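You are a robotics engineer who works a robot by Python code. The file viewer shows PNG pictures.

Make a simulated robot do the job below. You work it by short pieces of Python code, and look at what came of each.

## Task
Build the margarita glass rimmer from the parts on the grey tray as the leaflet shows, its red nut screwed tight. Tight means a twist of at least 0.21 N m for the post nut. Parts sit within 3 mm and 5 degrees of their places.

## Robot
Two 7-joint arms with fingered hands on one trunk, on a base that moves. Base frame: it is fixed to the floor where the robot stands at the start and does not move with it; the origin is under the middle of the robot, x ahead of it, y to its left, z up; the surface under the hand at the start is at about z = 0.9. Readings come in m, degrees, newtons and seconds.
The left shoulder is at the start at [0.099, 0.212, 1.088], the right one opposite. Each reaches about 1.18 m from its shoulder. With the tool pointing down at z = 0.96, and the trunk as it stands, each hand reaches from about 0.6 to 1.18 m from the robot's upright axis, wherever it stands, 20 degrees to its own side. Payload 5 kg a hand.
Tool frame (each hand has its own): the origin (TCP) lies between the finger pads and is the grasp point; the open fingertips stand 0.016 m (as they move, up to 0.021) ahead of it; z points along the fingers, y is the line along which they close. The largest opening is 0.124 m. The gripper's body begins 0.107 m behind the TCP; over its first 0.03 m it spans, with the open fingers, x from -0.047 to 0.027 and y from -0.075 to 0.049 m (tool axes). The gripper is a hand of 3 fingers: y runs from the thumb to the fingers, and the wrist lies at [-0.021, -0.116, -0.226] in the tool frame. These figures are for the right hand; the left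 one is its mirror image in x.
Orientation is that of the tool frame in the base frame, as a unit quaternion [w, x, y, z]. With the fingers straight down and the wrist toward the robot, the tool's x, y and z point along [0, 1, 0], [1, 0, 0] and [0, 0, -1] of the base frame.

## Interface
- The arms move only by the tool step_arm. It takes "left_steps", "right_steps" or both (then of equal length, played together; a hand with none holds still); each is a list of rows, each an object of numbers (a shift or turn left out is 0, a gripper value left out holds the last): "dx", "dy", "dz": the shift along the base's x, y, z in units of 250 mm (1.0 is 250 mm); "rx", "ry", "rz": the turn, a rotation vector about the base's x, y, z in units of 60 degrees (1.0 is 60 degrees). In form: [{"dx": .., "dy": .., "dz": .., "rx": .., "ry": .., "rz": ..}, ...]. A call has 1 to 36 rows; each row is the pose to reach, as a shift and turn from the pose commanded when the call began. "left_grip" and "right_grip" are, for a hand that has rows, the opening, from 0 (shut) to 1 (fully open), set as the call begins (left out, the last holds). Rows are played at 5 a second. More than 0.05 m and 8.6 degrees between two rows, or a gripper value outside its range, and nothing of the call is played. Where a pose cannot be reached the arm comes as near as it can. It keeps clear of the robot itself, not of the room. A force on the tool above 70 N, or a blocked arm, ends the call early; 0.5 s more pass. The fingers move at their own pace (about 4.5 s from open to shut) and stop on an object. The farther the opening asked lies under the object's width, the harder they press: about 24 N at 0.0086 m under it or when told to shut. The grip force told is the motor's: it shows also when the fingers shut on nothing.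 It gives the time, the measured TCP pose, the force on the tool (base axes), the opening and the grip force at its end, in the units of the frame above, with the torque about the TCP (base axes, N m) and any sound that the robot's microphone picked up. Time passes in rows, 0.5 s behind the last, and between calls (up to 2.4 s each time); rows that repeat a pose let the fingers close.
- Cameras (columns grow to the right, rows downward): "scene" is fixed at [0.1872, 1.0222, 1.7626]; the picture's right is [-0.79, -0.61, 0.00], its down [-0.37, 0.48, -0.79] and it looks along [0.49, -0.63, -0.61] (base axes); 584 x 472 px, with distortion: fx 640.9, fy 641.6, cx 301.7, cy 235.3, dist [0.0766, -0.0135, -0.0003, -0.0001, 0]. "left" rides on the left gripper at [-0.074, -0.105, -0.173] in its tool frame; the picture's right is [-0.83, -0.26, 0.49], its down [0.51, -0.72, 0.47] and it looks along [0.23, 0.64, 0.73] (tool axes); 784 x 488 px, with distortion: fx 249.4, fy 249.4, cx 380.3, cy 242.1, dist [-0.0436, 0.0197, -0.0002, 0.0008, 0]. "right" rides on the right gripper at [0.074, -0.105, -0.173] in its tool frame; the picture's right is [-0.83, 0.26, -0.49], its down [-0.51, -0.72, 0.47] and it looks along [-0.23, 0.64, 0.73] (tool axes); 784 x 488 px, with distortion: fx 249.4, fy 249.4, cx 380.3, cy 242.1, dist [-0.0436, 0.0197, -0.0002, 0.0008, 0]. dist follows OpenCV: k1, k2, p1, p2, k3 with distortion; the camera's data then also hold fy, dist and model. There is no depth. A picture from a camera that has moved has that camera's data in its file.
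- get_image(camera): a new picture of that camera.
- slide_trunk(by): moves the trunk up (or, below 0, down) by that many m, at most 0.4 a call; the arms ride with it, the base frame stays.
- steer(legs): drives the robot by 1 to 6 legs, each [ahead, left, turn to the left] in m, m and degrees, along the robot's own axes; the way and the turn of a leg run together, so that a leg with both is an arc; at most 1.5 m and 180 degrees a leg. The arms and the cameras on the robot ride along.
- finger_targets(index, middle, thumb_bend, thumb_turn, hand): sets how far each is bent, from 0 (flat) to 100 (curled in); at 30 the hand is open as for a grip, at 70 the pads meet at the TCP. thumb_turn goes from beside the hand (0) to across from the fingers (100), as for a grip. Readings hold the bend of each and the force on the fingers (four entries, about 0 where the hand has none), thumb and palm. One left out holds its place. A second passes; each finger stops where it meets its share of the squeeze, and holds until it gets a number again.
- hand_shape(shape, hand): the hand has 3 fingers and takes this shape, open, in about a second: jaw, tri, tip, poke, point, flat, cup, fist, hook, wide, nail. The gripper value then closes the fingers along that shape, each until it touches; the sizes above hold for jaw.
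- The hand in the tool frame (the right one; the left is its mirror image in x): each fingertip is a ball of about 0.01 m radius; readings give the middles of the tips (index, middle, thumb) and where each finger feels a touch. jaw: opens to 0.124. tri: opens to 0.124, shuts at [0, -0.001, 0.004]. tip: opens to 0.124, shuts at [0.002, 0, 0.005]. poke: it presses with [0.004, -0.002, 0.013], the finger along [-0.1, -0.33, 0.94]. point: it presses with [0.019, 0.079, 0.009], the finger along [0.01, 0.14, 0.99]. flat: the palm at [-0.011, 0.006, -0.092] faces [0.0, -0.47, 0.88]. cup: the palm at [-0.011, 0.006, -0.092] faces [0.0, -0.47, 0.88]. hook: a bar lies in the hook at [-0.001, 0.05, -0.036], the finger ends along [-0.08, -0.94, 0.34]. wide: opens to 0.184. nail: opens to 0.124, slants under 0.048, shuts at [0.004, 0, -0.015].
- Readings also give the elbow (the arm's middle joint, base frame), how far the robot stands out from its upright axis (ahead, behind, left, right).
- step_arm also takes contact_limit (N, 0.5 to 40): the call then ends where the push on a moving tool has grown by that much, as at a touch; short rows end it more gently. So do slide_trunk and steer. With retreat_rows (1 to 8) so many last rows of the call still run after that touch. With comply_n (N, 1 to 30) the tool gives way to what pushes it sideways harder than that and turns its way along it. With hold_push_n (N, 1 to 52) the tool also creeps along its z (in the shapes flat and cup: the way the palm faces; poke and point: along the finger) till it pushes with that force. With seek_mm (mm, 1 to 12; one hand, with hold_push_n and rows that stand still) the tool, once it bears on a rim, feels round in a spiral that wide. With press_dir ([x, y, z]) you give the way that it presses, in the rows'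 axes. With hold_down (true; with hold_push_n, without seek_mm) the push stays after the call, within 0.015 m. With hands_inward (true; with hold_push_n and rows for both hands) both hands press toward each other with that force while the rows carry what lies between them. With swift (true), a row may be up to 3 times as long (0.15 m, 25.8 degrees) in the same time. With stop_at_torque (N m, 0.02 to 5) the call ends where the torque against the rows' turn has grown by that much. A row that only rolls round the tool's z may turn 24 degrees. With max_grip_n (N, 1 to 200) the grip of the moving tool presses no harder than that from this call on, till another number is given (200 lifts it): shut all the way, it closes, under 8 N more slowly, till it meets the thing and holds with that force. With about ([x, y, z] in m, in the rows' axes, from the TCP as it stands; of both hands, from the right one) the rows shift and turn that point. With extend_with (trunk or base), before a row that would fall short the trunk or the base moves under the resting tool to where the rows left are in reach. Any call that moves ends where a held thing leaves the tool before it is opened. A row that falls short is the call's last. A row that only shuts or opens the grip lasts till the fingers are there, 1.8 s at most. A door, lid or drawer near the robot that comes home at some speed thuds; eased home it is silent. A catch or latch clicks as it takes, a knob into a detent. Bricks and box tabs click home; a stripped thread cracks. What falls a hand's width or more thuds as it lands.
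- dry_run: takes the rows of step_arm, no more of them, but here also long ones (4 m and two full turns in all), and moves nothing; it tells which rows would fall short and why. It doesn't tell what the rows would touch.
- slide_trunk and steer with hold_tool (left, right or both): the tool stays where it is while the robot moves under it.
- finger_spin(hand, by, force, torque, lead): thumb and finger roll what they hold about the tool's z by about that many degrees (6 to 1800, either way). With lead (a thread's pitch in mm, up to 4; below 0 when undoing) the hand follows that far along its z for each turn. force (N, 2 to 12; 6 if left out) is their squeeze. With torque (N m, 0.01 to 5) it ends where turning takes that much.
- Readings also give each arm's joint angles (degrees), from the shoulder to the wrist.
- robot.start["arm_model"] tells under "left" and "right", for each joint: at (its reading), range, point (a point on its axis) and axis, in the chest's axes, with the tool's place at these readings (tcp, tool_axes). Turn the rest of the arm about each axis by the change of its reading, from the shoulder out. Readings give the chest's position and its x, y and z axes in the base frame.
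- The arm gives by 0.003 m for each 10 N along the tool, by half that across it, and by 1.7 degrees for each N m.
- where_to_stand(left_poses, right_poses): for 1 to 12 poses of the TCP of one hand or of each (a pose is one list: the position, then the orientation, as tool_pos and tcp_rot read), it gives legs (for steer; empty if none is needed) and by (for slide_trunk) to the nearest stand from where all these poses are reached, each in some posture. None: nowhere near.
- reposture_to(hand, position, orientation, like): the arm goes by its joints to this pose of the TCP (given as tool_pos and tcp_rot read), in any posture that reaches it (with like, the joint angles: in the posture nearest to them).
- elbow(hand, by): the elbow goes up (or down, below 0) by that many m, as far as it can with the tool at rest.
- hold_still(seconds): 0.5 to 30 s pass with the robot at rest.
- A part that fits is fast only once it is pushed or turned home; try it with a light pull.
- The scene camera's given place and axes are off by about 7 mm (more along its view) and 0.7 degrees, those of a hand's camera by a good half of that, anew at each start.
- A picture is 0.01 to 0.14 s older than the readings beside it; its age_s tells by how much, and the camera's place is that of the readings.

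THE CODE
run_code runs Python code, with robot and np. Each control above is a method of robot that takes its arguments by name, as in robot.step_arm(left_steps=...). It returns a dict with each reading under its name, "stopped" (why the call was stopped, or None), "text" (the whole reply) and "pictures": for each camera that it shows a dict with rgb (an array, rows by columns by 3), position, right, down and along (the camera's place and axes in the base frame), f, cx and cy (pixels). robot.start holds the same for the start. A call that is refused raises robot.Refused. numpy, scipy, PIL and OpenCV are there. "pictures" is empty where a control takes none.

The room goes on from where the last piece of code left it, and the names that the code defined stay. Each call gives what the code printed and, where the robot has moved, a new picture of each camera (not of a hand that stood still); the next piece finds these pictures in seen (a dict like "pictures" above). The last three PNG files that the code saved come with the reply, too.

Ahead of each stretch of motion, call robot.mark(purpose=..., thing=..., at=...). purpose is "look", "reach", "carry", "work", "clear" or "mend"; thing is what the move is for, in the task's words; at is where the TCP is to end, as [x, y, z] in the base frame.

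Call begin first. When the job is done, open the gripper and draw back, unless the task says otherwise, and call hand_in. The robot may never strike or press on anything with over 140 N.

Request:
begin()

```text
The code runs in /workdir/runs/start0.
t: 0.0
left_tool_pos: [0.4515, 0.4632, 1.1224]
left_tcp_rot: [0.001, 0.708, 0.707, 0.0]
left_wrist_force: [-1.0, 0.9, 0.4]
left_ft_torque: [-0.04, 0.01, 0.01]
left_finger_gap: 0.1237
left_grasp_force: 0.0
left_shape: jaw
left_bend: [30.0, 30.0, 30.0, 97.0]
left_finger forces: [0.0, 0.0, 0.0, 0.0, 0.1, 0.0]
left_fingertips: [[-0.0088, 0.0712, 0.0046], [0.0159, 0.0711, 0.0044], [-0.0002, -0.0725, 0.0019]]
left_joint angles: [31.8, 78.7, 56.3, 131.3, 93.1, -106.4, 33.2]
left_elbow: [0.1149, 0.6876, 1.0218]
right_tool_pos: [0.7669, -0.0047, 1.1347]
right_tcp_rot: [0.0, 0.707, 0.707, 0.0]
right_wrist_force: [-0.2, 0.3, -0.2]
right_ft_torque: [-0.01, 0.01, -0.01]
right_finger_gap: 0.1235
right_grasp_force: 0.0
right_shape: jaw
right_bend: [30.0, 30.0, 30.0, 97.0]
right_finger forces: [0.0, 0.0, 0.1, 0.0, 0.1, 0.1]
right_fingertips: [[0.009, 0.0714, 0.0037], [-0.0154, 0.0723, 0.005], [0.0, -0.072, 0.0024]]
right_joint angles: [121.9, 20.6, -49.2, 100.7, 52.9, -115.2, 57.4]
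right_elbow: [0.5548, -0.3516, 1.0793]
trunk travel left (down, up): [-0.277, 0.287]
robot x, y, heading: [-0.0012, -0.0033, -0.1]
stands out: [0.862, 0.297, 0.771, 0.444]
chest position: [0.0833, -0.0003, 1.0998]
chest axes: [[0.8081, 0.0, -0.589], [0.0, 1.0, 0.0], [0.589, 0.0, 0.8081]]
at 0 s; pictures: scene, right, left
```

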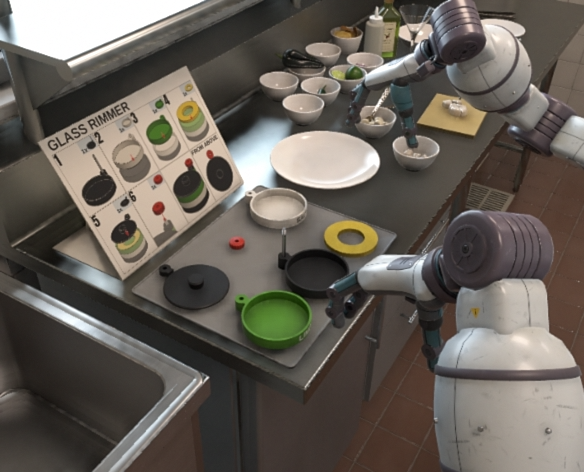

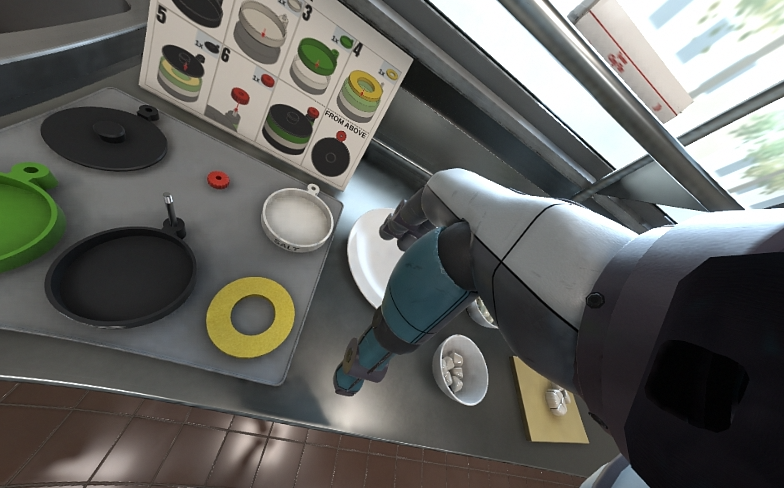

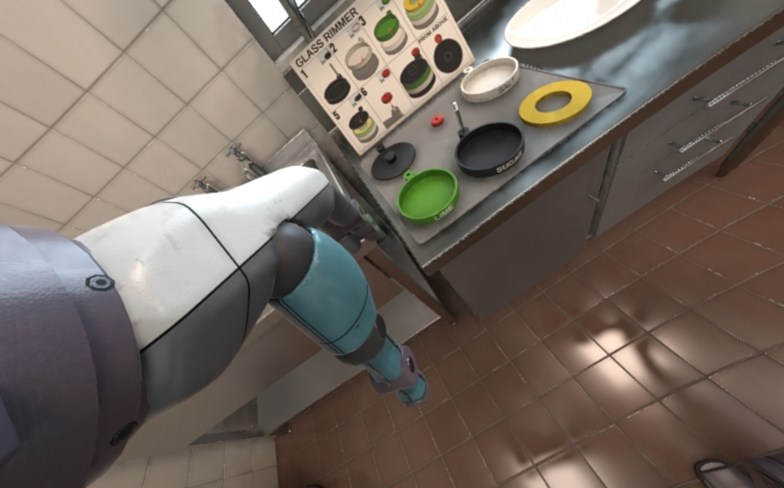

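```python
from PIL import Image
import cv2
P=robot.start['pictures']
print(P.keys())
for k,v in P.items():
    print(k,{a:(b if a!='rgb' else b.shape) for a,b in v.items()})
def crop(p,box,s,name):
    im=Image.fromarray(p['rgb'] if isinstance(p,dict) else p).crop(box)
    im=im.resize((int(im.width*s),int(im.height*s)),Image.LANCZOS); im.save(name)
crop(P['scene'],(30,55,260,290),5,'a.png')
crop(P['right'],(130,0,420,200),4,'b.png')
crop(P['left'],(280,0,490,160),5,'c.png')
print(robot.start.keys()); print(robot.start['arm_model'])
```

```text
dict_keys(['scene', 'right', 'left'])
scene {'position': array([0.1872, 1.0222, 1.7626]), 'right': array([-0.7899, -0.6133,  0.    ]), 'down': array([-0.3731,  0.4806, -0.7936]), 'along': array([ 0.4867, -0.6268, -0.6084]), 'f': 640.9, 'cx': 301.7, 'cy': 235.3, 'fy': 641.6, 'dist': array([ 0.0766, -0.0135, -0.0003, -0.0001,  0.    ]), 'model': 'radial', 'age_s': 0.081, 'rgb': (472, 584, 3)}
right {'position': array([0.6612, 0.069 , 1.3074]), 'right': array([ 0.2618, -0.83  ,  0.4924]), 'down': array([-0.722 , -0.5071, -0.4707]), 'along': array([ 0.6404, -0.2323, -0.732 ]), 'f': 249.4, 'cx': 380.3, 'cy': 242.1, 'fy': 249.4, 'dist': array([-0.0436,  0.0197, -0.0002,  0.0008,  0.    ]), 'model': 'radial', 'age_s': 0.031, 'rgb': (488, 784, 3)}
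left {'position': array([0.3467, 0.3905, 1.2958]), 'right': array([-0.2624, -0.8305, -0.4912]), 'down': array([-0.7207,  0.5072, -0.4726]), 'along': array([ 0.6417,  0.2301, -0.7317]), 'f': 249.4, 'cx': 380.3, 'cy': 242.1, 'fy': 249.4, 'dist': array([-0.0436,  0.0197, -0.0002,  0.0008,  0.    ]), 'model': 'radial', 'age_s': 0.034, 'rgb': (488, 784, 3)}
dict_keys(['stopped', 'text', 't', 'left_tool_pos', 'left_tcp_rot', 'left_wrist_force', 'left_ft_torque', 'left_finger_gap', 'left_grasp_force', 'left_shape', 'left_bend', 'left_finger forces', 'left_fingertips', 'left_joint angles', 'left_elbow', 'right_tool_pos', 'right_tcp_rot', 'right_wrist_force', 'right_ft_torque', 'right_finger_gap', 'right_grasp_force', 'right_shape', 'right_bend', 'right_finger forces', 'right_fingertips', 'right_joint angles', 'right_elbow', 'trunk travel left (down, up)', 'robot x, y, heading', 'stands out', 'chest position', 'chest axes', 'pictures', 'arm_model'])
{'left': {'at': [31.81, 78.7, 56.26, 131.33, 93.12, -106.41, 33.2], 'range': [[-66.0, 170.0], [-23.0, 147.0], [-147.0, 147.0], [2.0, 144.0], [-164.0, 164.0], [-115.0, 115.0], [-172.0, 172.0]], 'point': [[0.02, 0.1279, 0.0], [0.02, 0.2117, 0.0], [0.0348, 0.3525, -0.0239], [0.0709, 0.6867, -0.0443], [0.0695, 0.6428, 0.0948], [0.0585, 0.4851, 0.3501], [0.1112, 0.4851, 0.3341]], 'axis': [[0.0, -1.0, 0.0], [0.8498, 0.0, 0.5271], [-0.1033, -0.9806, 0.1665], [0.9938, -0.1088, -0.0245], [0.0366, 0.5252, -0.8502], [-0.1594, -0.8368, -0.5238], [-0.9567, 0.0, 0.2911]], 'slides': [False, False, False, False, False, False, False], 'tcp': [0.2849, 0.4637, 0.236], 'tool_axes': [[0.0, 1.0, 0.0], [0.8082, 0.0, 0.5889], [0.5889, 0.0, -0.8082]]}, 'right': {'at': [121.94, 20.64, -49.23, 100.74, 52.89, -115.17, 57.35], 'range': [[-66.0, 170.0], [-23.0, 147.0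], [-147.0, 147.0], [2.0, 144.0], [-164.0, 164.0], [-115.0, 115.0], [-172.0, 172.0]], 'point': [[0.02, -0.128, 0.0], [0.02, -0.2117, 0.0], [0.134, -0.2623, 0.071], [0.3957, -0.3549, 0.2618], [0.3855, -0.2549, 0.3674], [0.306, -0.0261, 0.5449], [0.3586, -0.0261, 0.5289]], 'axis': [[0.0, -1.0, 0.0], [0.529, 0.0, -0.8486], [0.7942, -0.3525, 0.495], [-0.596, -0.6111, 0.521], [-0.2647, 0.762, 0.591], [0.2451, -0.5395, 0.8055], [0.9567, 0.0, -0.2911]], 'slides': [False, False, False, False, False, False, False], 'tcp': [0.5324, -0.0047, 0.4308], 'tool_axes': [[0.0, 1.0, 0.0], [0.8082, 0.0, 0.5889], [0.5889, 0.0001, -0.8082]]}}
at 0 s; pictures: a.png, b.png, c.png
```

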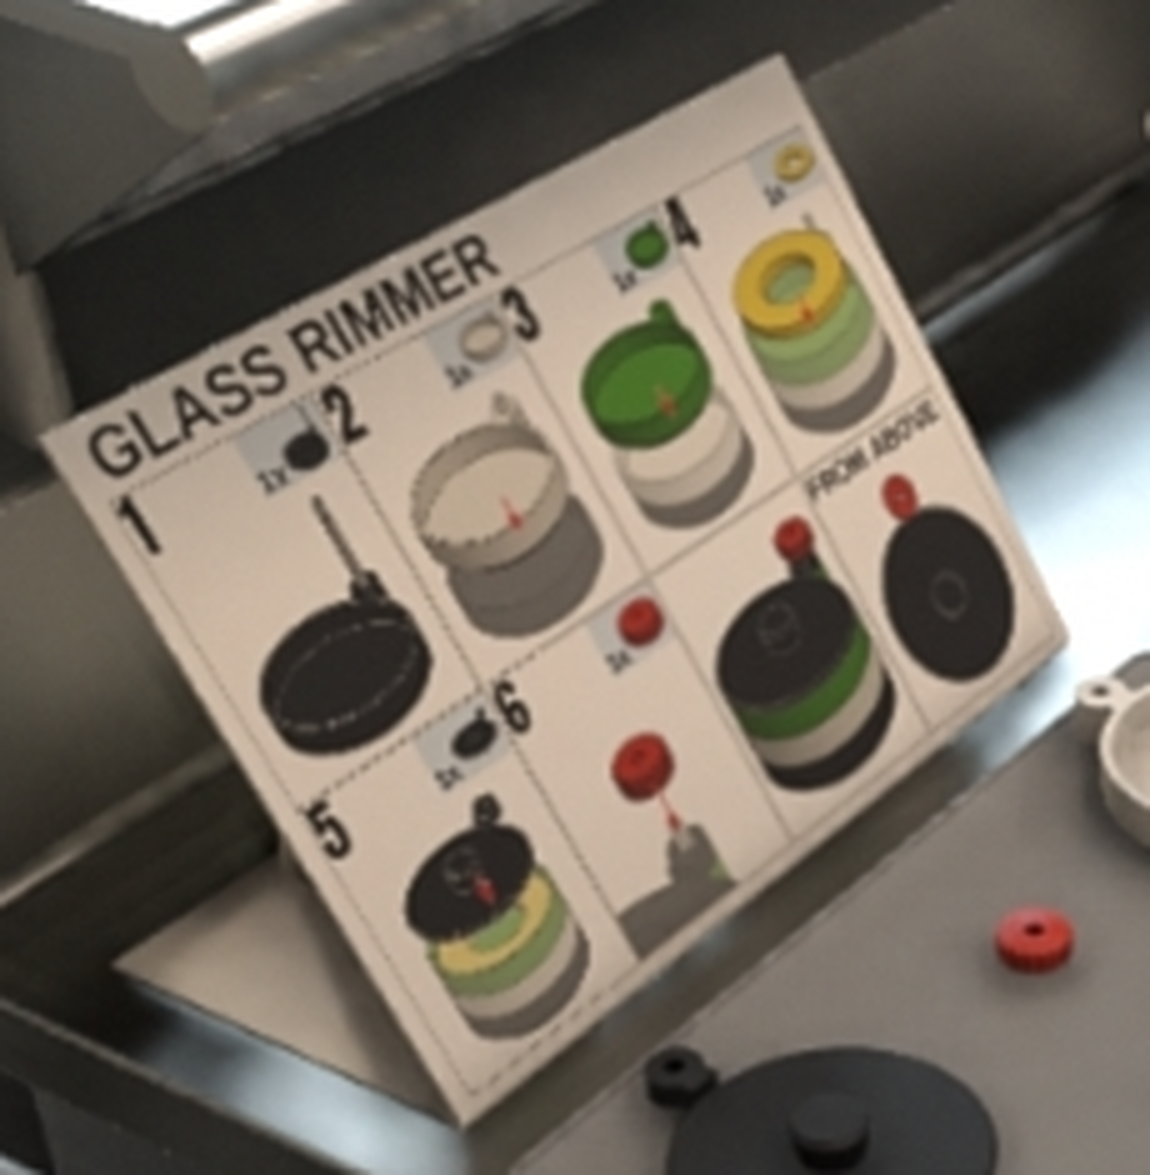

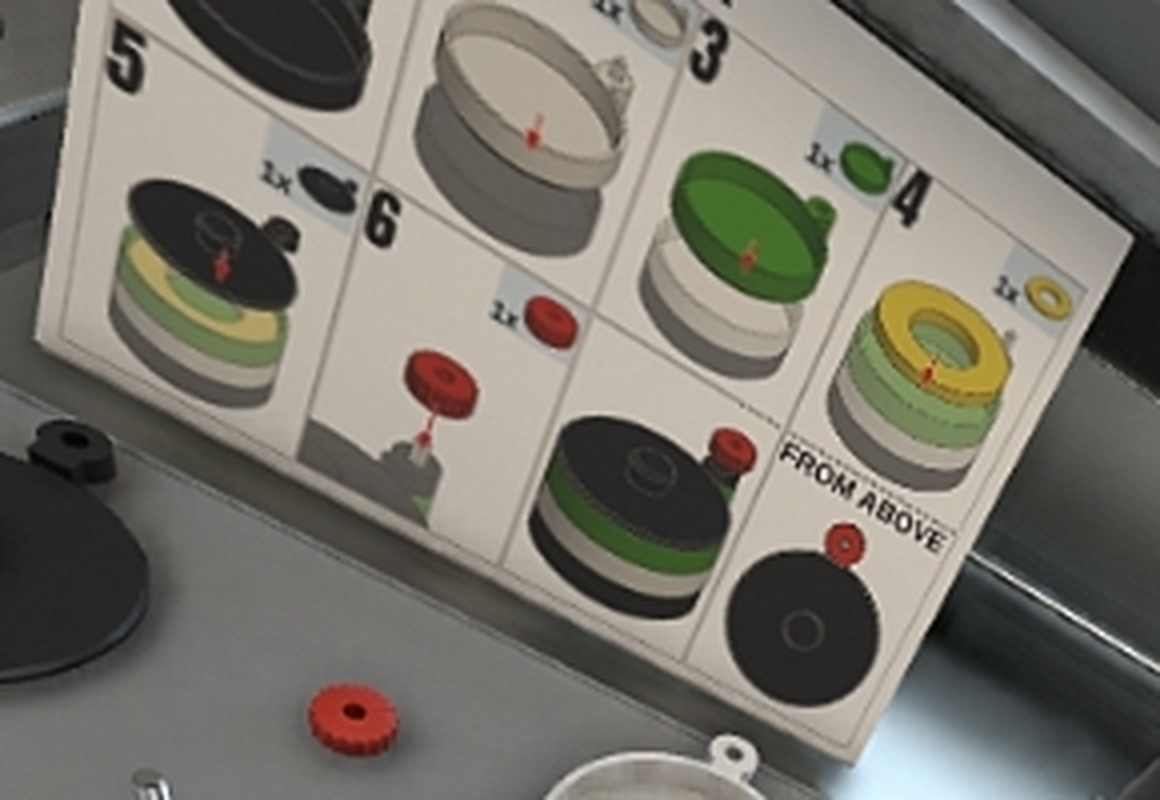

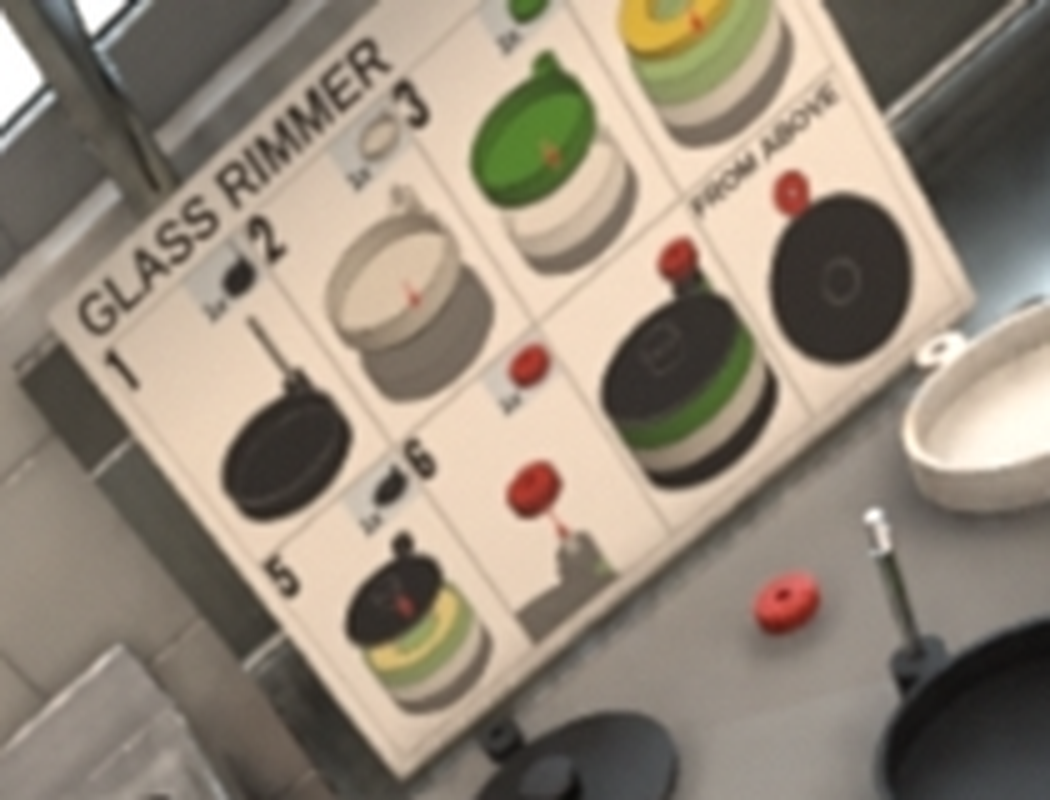

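```python
crop(P['scene'],(130,170,400,370),5,'a.png')
crop(P['right'],(0,80,350,390),4,'b.png')
crop(P['left'],(355,45,630,250),5,'c.png')
```

```text
at 0 s; pictures: a.png, b.png, c.png
```

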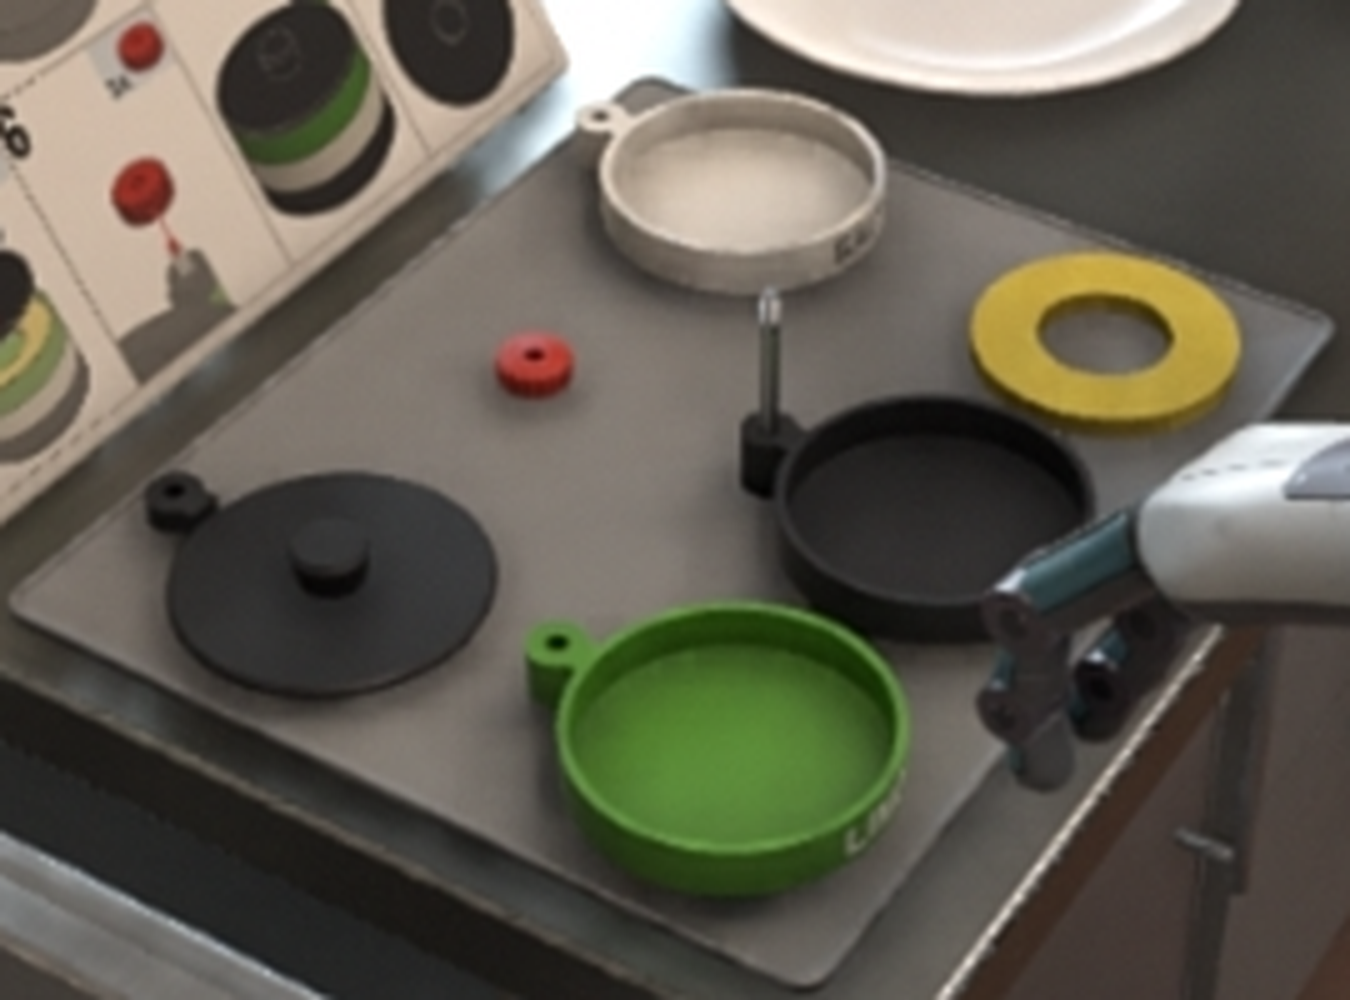

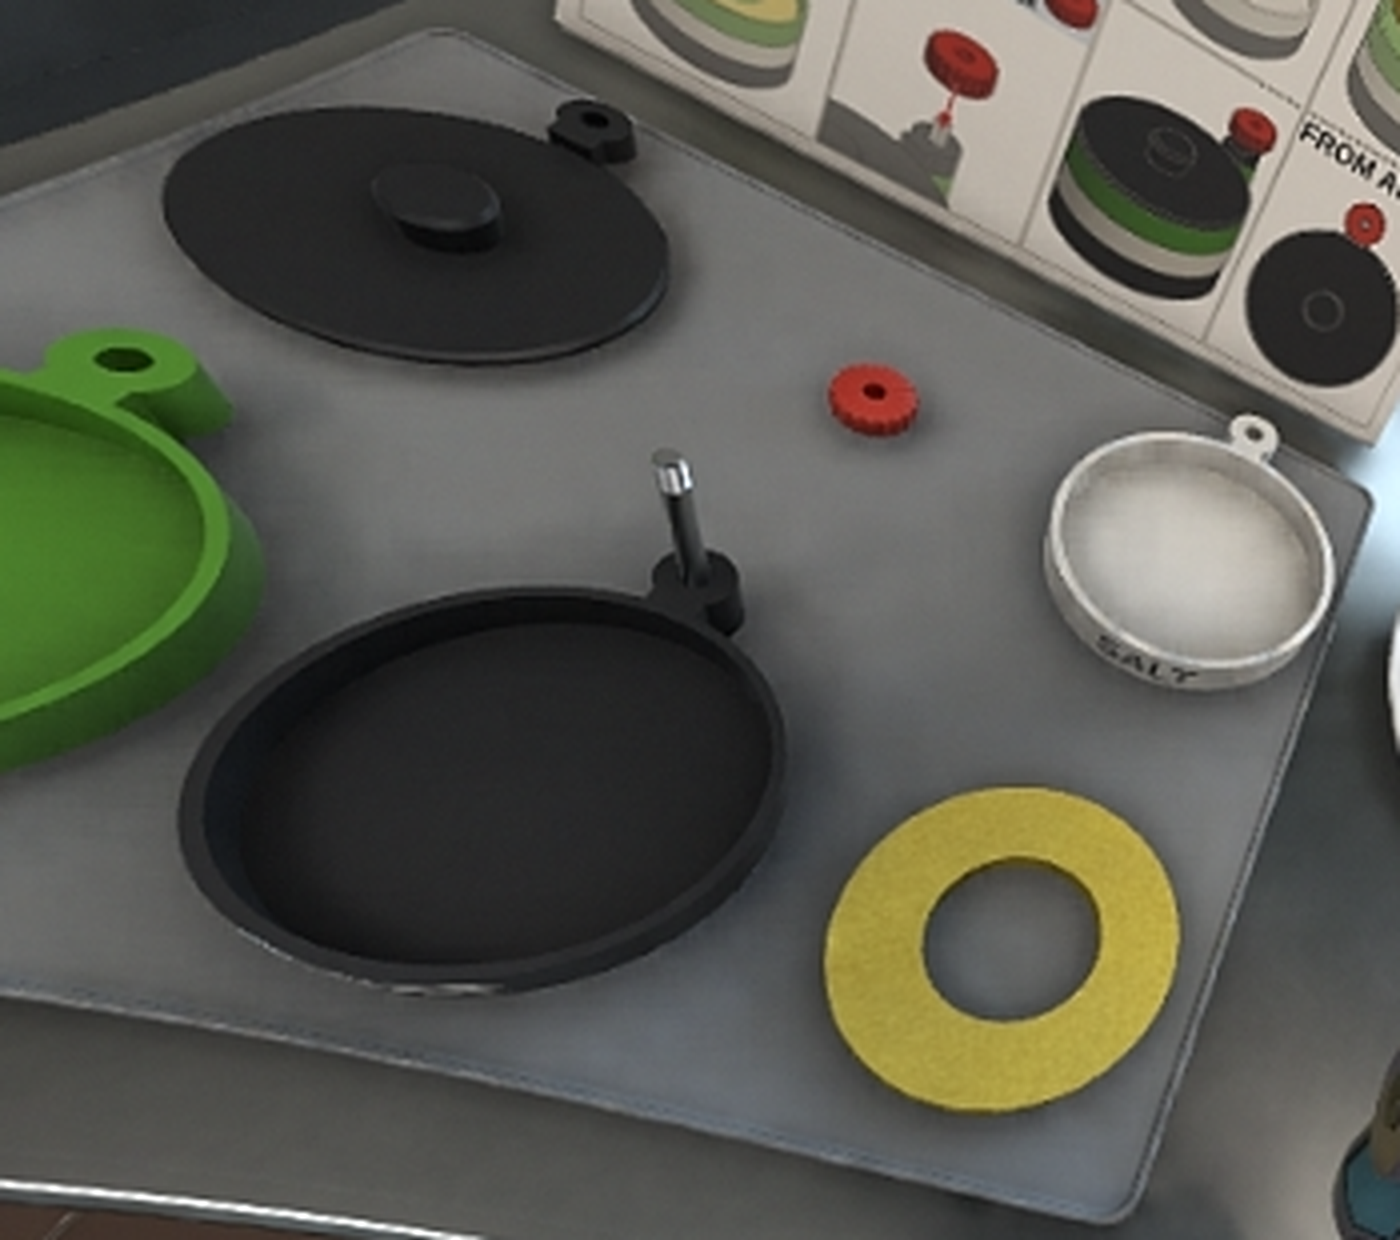

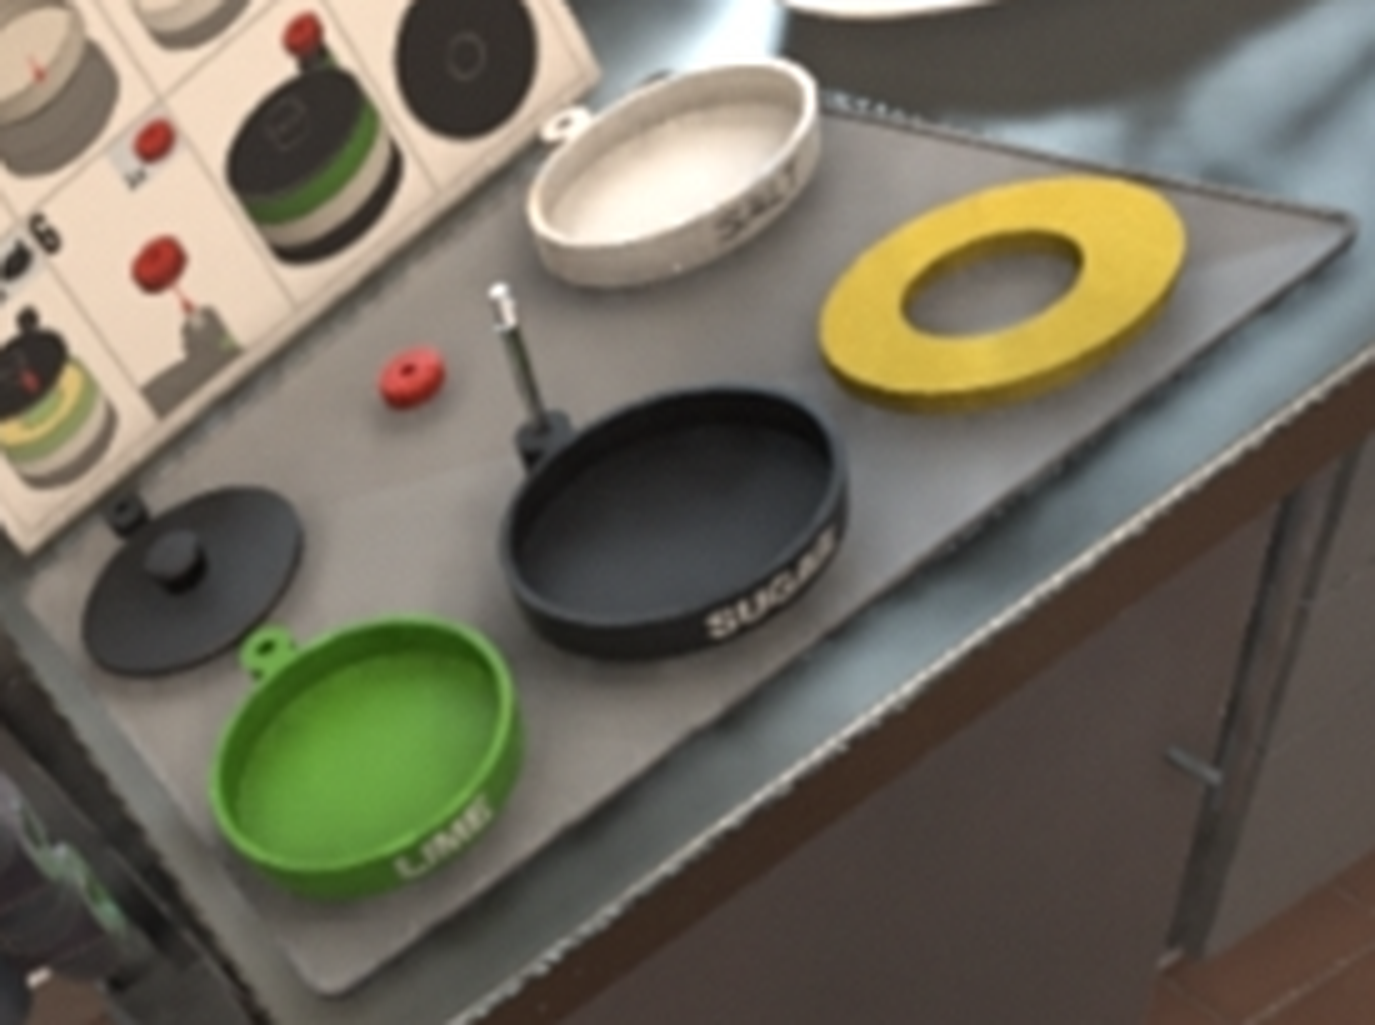

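```python
from scipy.spatial.transform import Rotation as Rot
from scipy.optimize import least_squares
np.set_printoptions(precision=4,suppress=True,linewidth=150)
def camR(p): 
    M=np.array([p['right'],p['down'],p['along']]); u,s,vt=np.linalg.svd(M); return u@vt
def Kof(p): return np.array([[p['f'],0,p['cx']],[0,p.get('fy',p['f']),p['cy']],[0,0,1.]])
def proj(p,X):
    X=np.atleast_2d(X); c=(X-p['position'])@camR(p).T
    x=c[:,0]/c[:,2]; y=c[:,1]/c[:,2]; k1,k2,p1,p2,k3=p['dist']; r2=x*x+y*y
    d=1+k1*r2+k2*r2*r2+k3*r2**3
    xd=x*d+2*p1*x*y+p2*(r2+2*x*x); yd=y*d+p1*(r2+2*y*y)+2*p2*x*y
    return np.c_[p['f']*xd+p['cx'],p['fy']*yd+p['cy']]
def ray(p,uv):
    uv=np.atleast_2d(np.array(uv,float))
    n=cv2.undistortPointsIter(uv.reshape(-1,1,2),Kof(p),np.array(p['dist'],float),None,None,(3,100,1e-10)).reshape(-1,2)
    d=np.c_[n,np.ones(len(n))]@camR(p); return d/np.linalg.norm(d,axis=1)[:,None]
def onz(p,uv,z):
    d=ray(p,uv); t=(z-p['position'][2])/d[:,2]; return p['position']+d*t[:,None]
def tri(obs):
    A=np.zeros((3,3));b=np.zeros(3)
    for p,uv in obs:
        d=ray(p,uv)[0]; M=np.eye(3)-np.outer(d,d); A+=M; b+=M@p['position']
    X=np.linalg.solve(A,b); return X,[np.round(proj(p,X)[0]-uv,1) for p,uv in obs]
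S=lambda x,y:np.array([130+x/5-.5,170+y/5-.5])
Rr=lambda x,y:np.array([0+x/4-.5,80+y/4-.5])
L=lambda x,y:np.array([355+x/5-.5,45+y/5-.5])
pts={'white hole':(S(599,117),Rr(1254,434),L(566,125)),
'green hole':(S(556,642),Rr(123,359),L(267,648)),
'lid hole':(S(175,491),Rr(593,120),L(124,511)),
'nut':(S(535,355),Rr(874,391),L(409,370)),
'post top':(S(769,293),Rr(668,458),L(499,289)),
'knob':(S(329,544),Rr(436,196),L(173,552)),
'sponge':(S(1105,335),Rr(1012,938),L(992,284)),
}
for k,v in pts.items():
    print(k,*tri(list(zip([P['scene'],P['right'],P['left']],v))))
```

```text
white hole [1.0331 0.1188 0.9284] [array([3.1, 4.5]), array([ 3. , -2.7]), array([-1.7, -1. ])]
green hole [0.8104 0.3915 0.928 ] [array([4.9, 4.9]), array([ 6.4, -4. ]), array([-2.1, -2.1])]
lid hole [0.994  0.4171 0.9186] [array([4. , 6.6]), array([ 3.4, -3.8]), array([-1.3, -2.3])]
nut [0.9451 0.2585 0.9175] [array([3.9, 4.6]), array([ 3.3, -3.2]), array([-1.7, -1.4])]
post top [0.8284 0.2419 0.9979] [array([4.3, 3.4]), array([ 4.7, -4. ]), array([-2.4, -0.8])]
knob [0.9167 0.4058 0.9272] [array([4.5, 5.7]), array([ 4.4, -4.5]), array([-1.4, -1.7])]
sponge [0.7684 0.0854 0.9131] [array([4.6, 2.1]), array([ 2.7, -2.4]), array([-4.4, -0.4])]
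at 0 s; pictures: none, as the robot has not moved
```

```python
def grab(cam,n=4):
    ps=[robot.get_image(camera=cam) for i in range(n)]
    p=dict(ps[-1]['pictures'][cam]); p['rgb']=np.mean([q['pictures'][cam]['rgb'].astype(float) for q in ps],0).round().astype(np.uint8); p['cam']=cam
    p['reading']={k:v for k,v in ps[-1].items() if k not in('pictures','text')}
    return p
V0={c:grab(c) for c in ['scene','right','left']}
print(V0['left']['reading']); print([V0[c]['position'] for c in V0])
cal={c:np.zeros(6) for c in V0}
def corr(p,cl=None):
    c=(cl or cal)[p['cam']]; R=camR(p); q=dict(p)
    q['position']=p['position']+c[:3]@R
    R2=Rot.from_rotvec(c[3:]).as_matrix()@R
    q['right'],q['down'],q['along']=R2; return q
pts['c1']=(S(1332,322),Rr(1128,1218),L(1354,224))
names=list(pts); cams=['scene','right','left']
sig={'scene':np.array([.005,.005,.009,.008,.008,.008]),'right':np.array([.003,.003,.004,.005,.005,.005]),'left':np.array([.003,.003,.004,.005,.005,.005])}
def f(x):
    cl={c:x[6*i:6*i+6] for i,c in enumerate(cams)}; X=x[18:].reshape(-1,3); r=[]
    for i,c in enumerate(cams):
        r.append(((proj(corr(V0[c],cl),X)-np.array([pts[n][i] for n in names]))/np.array([1.5 if n in('c1','sponge','knob') else .35 for n in names])[:,None]).ravel()); r.append(cl[c]/sig[c])
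    return np.concatenate(r)
x0=np.r_[np.zeros(18),np.concatenate([tri(list(zip([P[c] for c in cams],pts[n])))[0] for n in names])]
s=least_squares(f,x0); print(s.cost); print(s.x[:18].reshape(3,6))
for n,X in zip(names,s.x[18:].reshape(-1,3)): print(n,X)
cal={c:s.x[6*i:6*i+6] for i,c in enumerate(cams)}
def ortho(p,z,x0,x1,y0,y1,res=0.0005,grid=0.02,name=None):
    xs=np.arange(x1,x0,-res); ys=np.arange(y1,y0,-res); Y,X=np.meshgrid(ys,xs)
    uv=proj(p,np.c_[X.ravel(),Y.ravel(),np.full(X.size,z)]).reshape(*X.shape,2).astype(np.float32)
    im=cv2.remap(p['rgb'],uv[...,0],uv[...,1],cv2.INTER_CUBIC)
    im=(255*(im/255.)**0.7).astype(np.uint8)
    if grid:
        ov=im.copy()
        for gx in np.arange(np.ceil(x0/grid)*grid,x1,grid):
            r=int(round((x1-gx)/res)); cv2.line(ov,(0,r),(im.shape[1],r),(0,255,255),1); cv2.putText(im,'%.3f'%gx,(0,r-2),0,.4,(255,255,0),1)
        for gy in np.arange(np.ceil(y0/grid)*grid,y1,grid):
            r=int(round((y1-gy)/res)); cv2.line(ov,(r,0),(r,im.shape[0]),(0,255,255),1); cv2.putText(im,('%.3f'%gy)[1:],(r+1,12),0,.4,(255,255,0),1)
        im=cv2.addWeighted(im,.8,ov,.2,0)
    if name: Image.fromarray(im).save(name)
    return im
for c,n in zip(cams,'abc'): ortho(corr(V0[c]),0.93,0.62,1.08,-0.02,0.52,name=n+'.png')
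```

```text
{'stopped': None, 'taken': ''}
[array([0.1872, 1.0222, 1.7626]), array([0.6612, 0.069 , 1.3074]), array([0.3467, 0.3905, 1.2958])]
10.336561382111471
[[ 0.0039  0.0011 -0.0021  0.007  -0.0073  0.0215]
 [ 0.0016  0.0004 -0.0026 -0.0019  0.0005 -0.0007]
 [-0.0012  0.0001  0.0052 -0.0043  0.0017 -0.0042]]
white hole [1.0241 0.1206 0.9285]
green hole [0.8025 0.3915 0.9286]
lid hole [0.9848 0.4165 0.9186]
nut [0.9369 0.2591 0.9175]
post top [0.8214 0.2428 0.9977]
knob [0.908  0.4054 0.927 ]
sponge [0.7631 0.086  0.9122]
c1 [0.6997 0.0038 0.9006]
at 0 s; pictures: a.png, b.png, c.png
```

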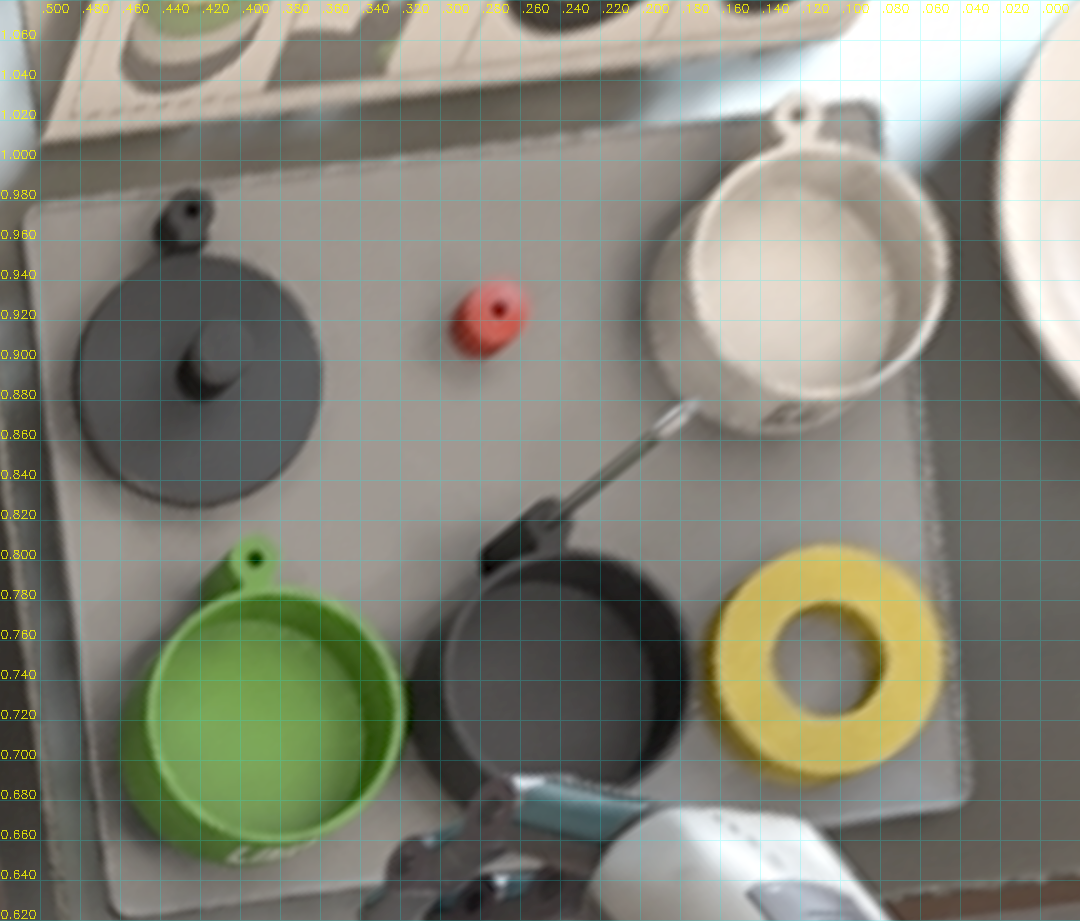

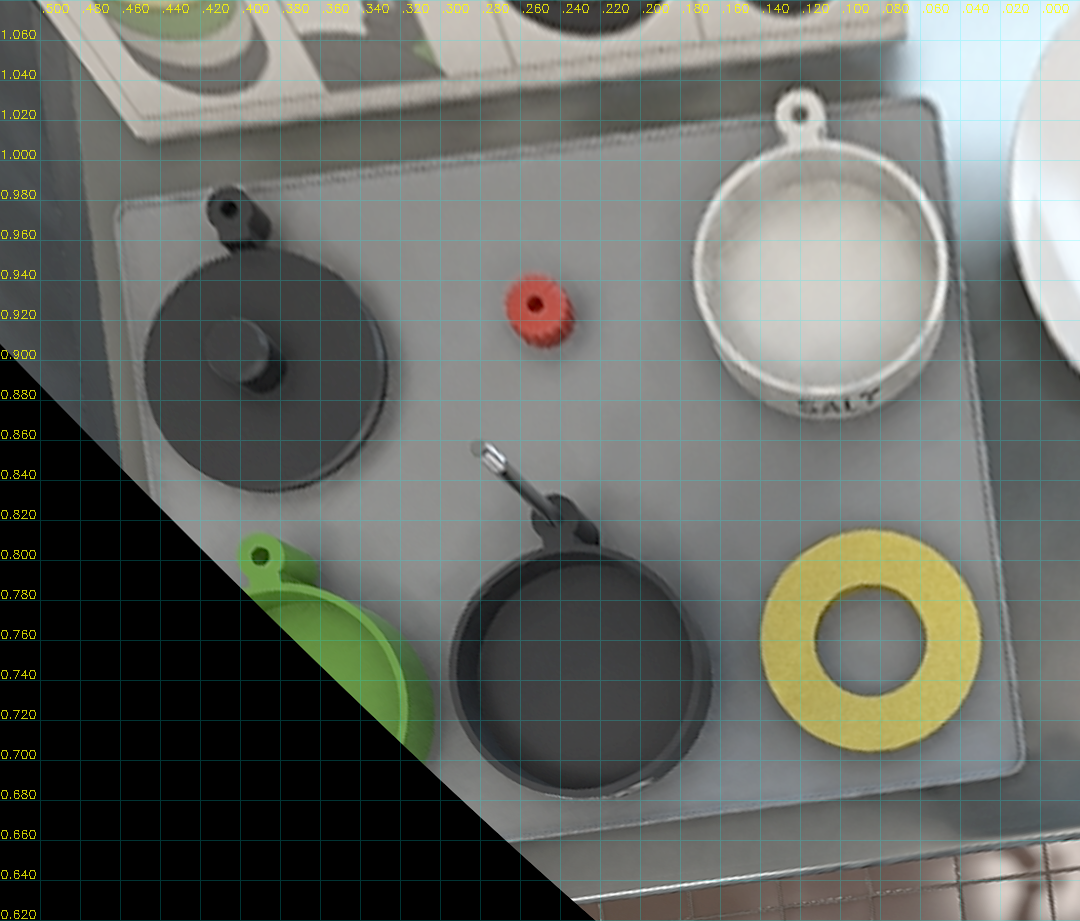

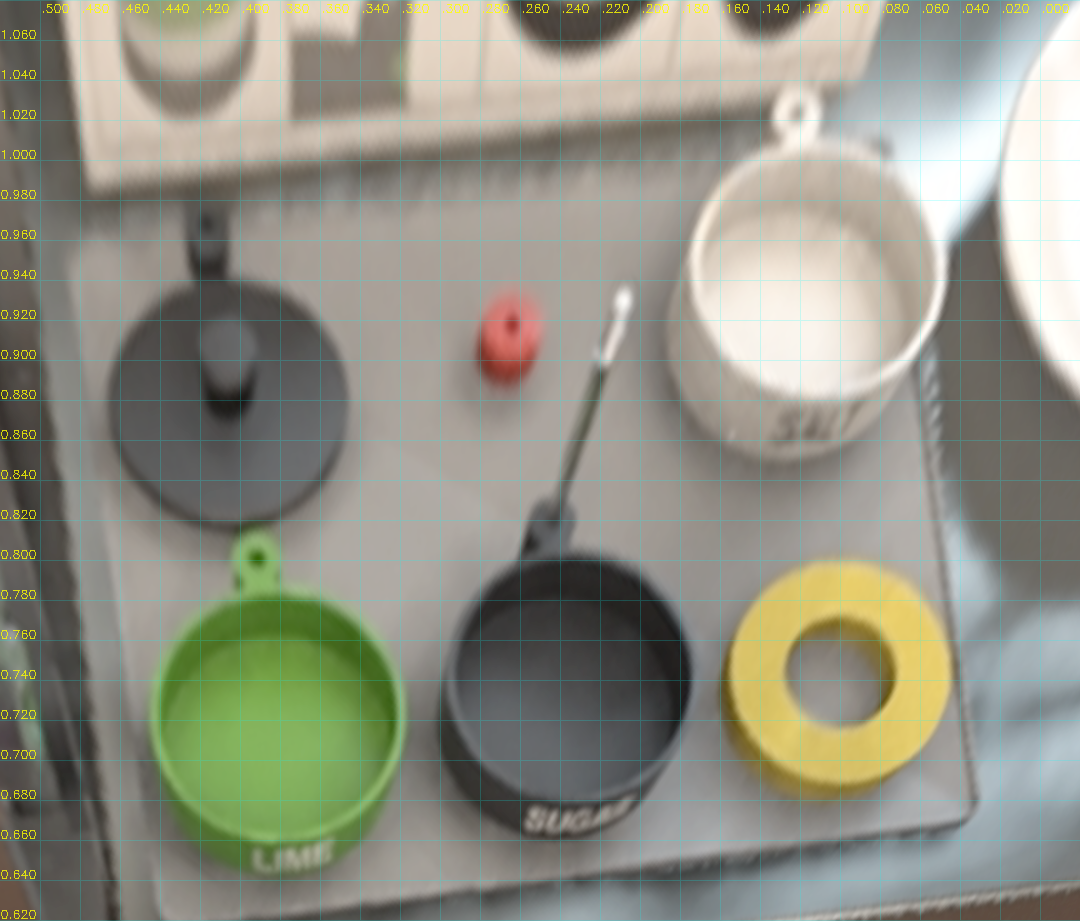

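```python
from scipy.ndimage import map_coordinates, gaussian_filter1d
def circ(c,r,th,R=None):
    L_=np.c_[r*np.cos(th),r*np.sin(th),0*th]
    return np.array(c)+(L_ if R is None else L_@R.T)
def sample(p,uv):
    if 'flt' not in p: p['flt']=p['rgb'].astype(float)
    return np.stack([map_coordinates(p['flt'][...,k],[uv[...,1],uv[...,0]],order=1,mode='nearest') for k in range(3)],-1)
def edges(p,c,r,side='all',w=2.5,n=None,R=None,mn=4,excl=None):
    c=np.array(c)
    if n is None:
        u=proj(p,circ(c,r,np.linspace(0,2*np.pi,24))); n=int(np.clip(np.linalg.norm(np.diff(u,axis=0),axis=1).sum()/2.5,16,120))
    th=np.linspace(0,2*np.pi,n,endpoint=False); X=circ(c,r,th,R); uv=proj(p,X)
    t=proj(p,circ(c,r,th+1e-3,R))-uv; t/=np.linalg.norm(t,axis=1)[:,None]; nn=np.c_[t[:,1],-t[:,0]]
    v=p['position']-X; v[:,2]=0; v/=np.linalg.norm(v,axis=1)[:,None]; dd=((X-c)/r*v).sum(1)
    m={'all':dd>-2,'near':dd>0.15,'far':dd<-0.05}[side]
    H,W=p['rgb'].shape[:2]; m&=(uv[:,0]>4)&(uv[:,0]<W-5)&(uv[:,1]>4)&(uv[:,1]<H-5)
    if excl is not None: m&=~excl(X,uv)
    if p.get('mask') is not None: m&=p['mask'][np.clip(uv[:,1].astype(int),0,H-1),np.clip(uv[:,0].astype(int),0,W-1)]==0
    th,uv,nn=th[m],uv[m],nn[m]
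    if len(th)==0: return th,uv,nn
    ss=np.arange(-w-1.5,w+1.51,.1)
    I=sample(p,uv[:,None]+ss[None,:,None]*nn[:,None]); G=np.linalg.norm(gaussian_filter1d(I,5,axis=1,order=1),axis=2)*10
    G=G[:,15:-15]; ss=ss[15:-15]; k=G.argmax(1); ok=(k>0)&(k<len(ss)-1)&(G.max(1)>mn)
    return th[ok],(uv+ss[k][:,None]*nn)[ok],nn[ok]
def mkmask(p,polys):
    m=np.zeros(p['rgb'].shape[:2],np.uint8)
    for q in polys: cv2.fillPoly(m,[np.array(q,np.int32)],1)
    p['mask']=m
mkmask(V0['scene'],[[(322,285),(354,266),(375,251),(450,251),(450,340),(322,340)]])
for v in V0.values(): v['flt']=v['rgb'].astype(float)
G=dict(wx=.9475,wy=.111,gx=.724,gy=.382,bx=.744,by=.233,zt=.9285,Ro=.0645,Ri=.0605,z0=.903,zf=.907,sx=.763,sy=.086,sz=.912,sR=.0575,sr=.029,lx=.907,ly=.405,lz=.908,lR=.0645,kz=.927,kr=.014,nx=.937,ny=.259,nz=.9165,nr=.0155,
  whx=1.0241,why=.1206,ghx=.8025,ghy=.3915,lhx=.9848,lhy=.4165,lhz=.9186,px=.8214,py=.2428,pz=.9977,lr=.0118,hr=.0045)
def circles(g):
    g=type('o',(),g)
    return [((g.wx,g.wy,g.zt),g.Ro,'far',cams),((g.gx,g.gy,g.zt),g.Ro,'all',cams),((g.gx,g.gy,g.zt),g.Ri,'far',['right']),((g.bx,g.by,g.zt),g.Ro,'far',cams),((g.bx,g.by,g.zt),g.Ri,'all',['right']),
    ((g.bx,g.by,g.z0),g.Ro,'near',cams),((g.gx,g.gy,g.z0),g.Ro,'near',cams),((g.wx,g.wy,g.z0),g.Ro,'near',cams),((g.bx,g.by,g.zf),g.Ri,'far',['right','scene']),((g.gx,g.gy,g.zf),g.Ri,'far',['scene']),
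    ((g.sx,g.sy,g.sz),g.sR,'all',cams),((g.sx,g.sy,g.sz),g.sr,'all',cams),((g.lx,g.ly,g.lz),g.lR,'far',cams),((g.lx,g.ly,g.kz),g.kr,'near',cams),((g.nx,g.ny,g.nz),g.nr,'far',cams),
    ((g.ghx,g.ghy,g.zt),g.lr,'far',cams),((g.ghx,g.ghy,g.zt),g.hr,'all',['right']),((g.px,g.py,g.zt),g.lr,'far',cams),((g.lhx,g.lhy,g.lhz),g.lr,'far',cams)]
def points(g):
    g=type('o',(),g)
    return {'white hole':(g.whx,g.why,g.zt),'green hole':(g.ghx,g.ghy,g.zt),'lid hole':(g.lhx,g.lhy,g.lhz),'nut':(g.nx,g.ny,g.nz),'post top':(g.px,g.py,g.pz),'knob':(g.lx,g.ly,g.kz)}
keys=list(G)
for w in (2.5,1.8,1.3):
    E=[(i,c,edges(corr(V0[c]),cc,r,sd,w)) for i,(cc,r,sd,cs) in enumerate(circles(G)) for c in cs]
    def f(x):
        cl={c:x[6*i:6*i+6] for i,c in enumerate(cams)}; g=dict(zip(keys,x[18:])); C=circles(g); Q={c:corr(V0[c],cl) for c in cams}; r=[]
        for i,c,(th,uv,nn) in E:
            if len(th): 
                e=((proj(Q[c],circ(C[i][0],C[i][1],th))-uv)*nn).sum(1)/.4; r.append(np.sign(e)*np.sqrt(np.log1p(e*e))*.5)
        for n,X in points(g).items():
            for i,c in enumerate(cams): r.append((proj(Q[c],np.array(X))[0]-pts[n][i])/.4)
        for c in cams: r.append(cl[c]/sig[c])
        return np.concatenate(r)
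    s=least_squares(f,np.r_[np.concatenate([cal[c] for c in cams]),[G[k] for k in keys]],x_scale=.001)
    cal={c:s.x[6*i:6*i+6] for i,c in enumerate(cams)}; G=dict(zip(keys,s.x[18:])); print(s.cost)
print(cal); print({k:round(float(v),4) for k,v in G.items()})
def overlay(p,box,sc,curves,name,ptsl=(),gam=.7):
    im=cv2.resize(p['rgb'][box[1]:box[3],box[0]:box[2]],None,fx=sc,fy=sc,interpolation=cv2.INTER_CUBIC); im=np.ascontiguousarray((255*(im/255.)**gam).astype(np.uint8))
    for X in curves:
        for u in (proj(p,X)+.5-np.array(box[:2]))*sc: cv2.circle(im,(int(u[0]),int(u[1])),1,(255,0,255),-1)
    for X in ptsl:
        u=(proj(p,np.array(X))[0]+.5-np.array(box[:2]))*sc; cv2.drawMarker(im,(int(u[0]),int(u[1])),(0,255,255),cv2.MARKER_CROSS,9,1)
    if name: Image.fromarray(im).save(name)
    return im
TH=np.linspace(0,2*np.pi,60)
cv_=[circ(c,r,TH[::1 if r>.02 else 3]) for c,r,_,_ in circles(G)]
overlay(corr(V0['scene']),(130,170,400,370),5,cv_,'a.png',points(G).values())
overlay(corr(V0['right']),(0,80,350,390),4,cv_,'b.png',points(G).values())
for a,b in (('w','wh'),('g','gh'),('l','lh'),('b','p')):
    d=np.array([G[b+'x']-G[a+'x'],G[b+'y']-G[a+'y']]); print(a,np.linalg.norm(d),np.degrees(np.arctan2(d[1],d[0])))
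```

```text
113.7102534590265
95.0452834095783
62.4194094297933
{'scene': array([ 0.0034,  0.0033,  0.0023,  0.0059, -0.0079,  0.0262]), 'right': array([ 0.0031,  0.0011, -0.0037, -0.0006,  0.0027,  0.0015]), 'left': array([-0.0024,  0.0003,  0.0061, -0.0028, -0.0023, -0.004 ])}
{'wx': 0.9466, 'wy': 0.1095, 'gx': 0.7234, 'gy': 0.3811, 'bx': 0.7434, 'by': 0.2329, 'zt': 0.9276, 'Ro': 0.0638, 'Ri': 0.0599, 'z0': 0.9058, 'zf': 0.9089, 'sx': 0.7634, 'sy': 0.0847, 'sz': 0.9106, 'sR': 0.0579, 'sr': 0.0296, 'lx': 0.9064, 'ly': 0.4058, 'lz': 0.9088, 'lR': 0.0635, 'kz': 0.9259, 'kr': 0.0169, 'nx': 0.9359, 'ny': 0.2592, 'nz': 0.9161, 'nr': 0.0149, 'whx': 1.0233, 'why': 0.1205, 'ghx': 0.8007, 'ghy': 0.3917, 'lhx': 0.9831, 'lhy': 0.4166, 'lhz': 0.9175, 'px': 0.8205, 'py': 0.2431, 'pz': 0.9965, 'lr': 0.0118, 'hr': 0.0047}
w 0.0774539881531262 8.20435498191824
g 0.0779884189572831 7.814697519008654
l 0.07744609929264944 7.990400661656735
b 0.0777515055118368 7.5423329172794675
at 0 s; pictures: a.png, b.png
```

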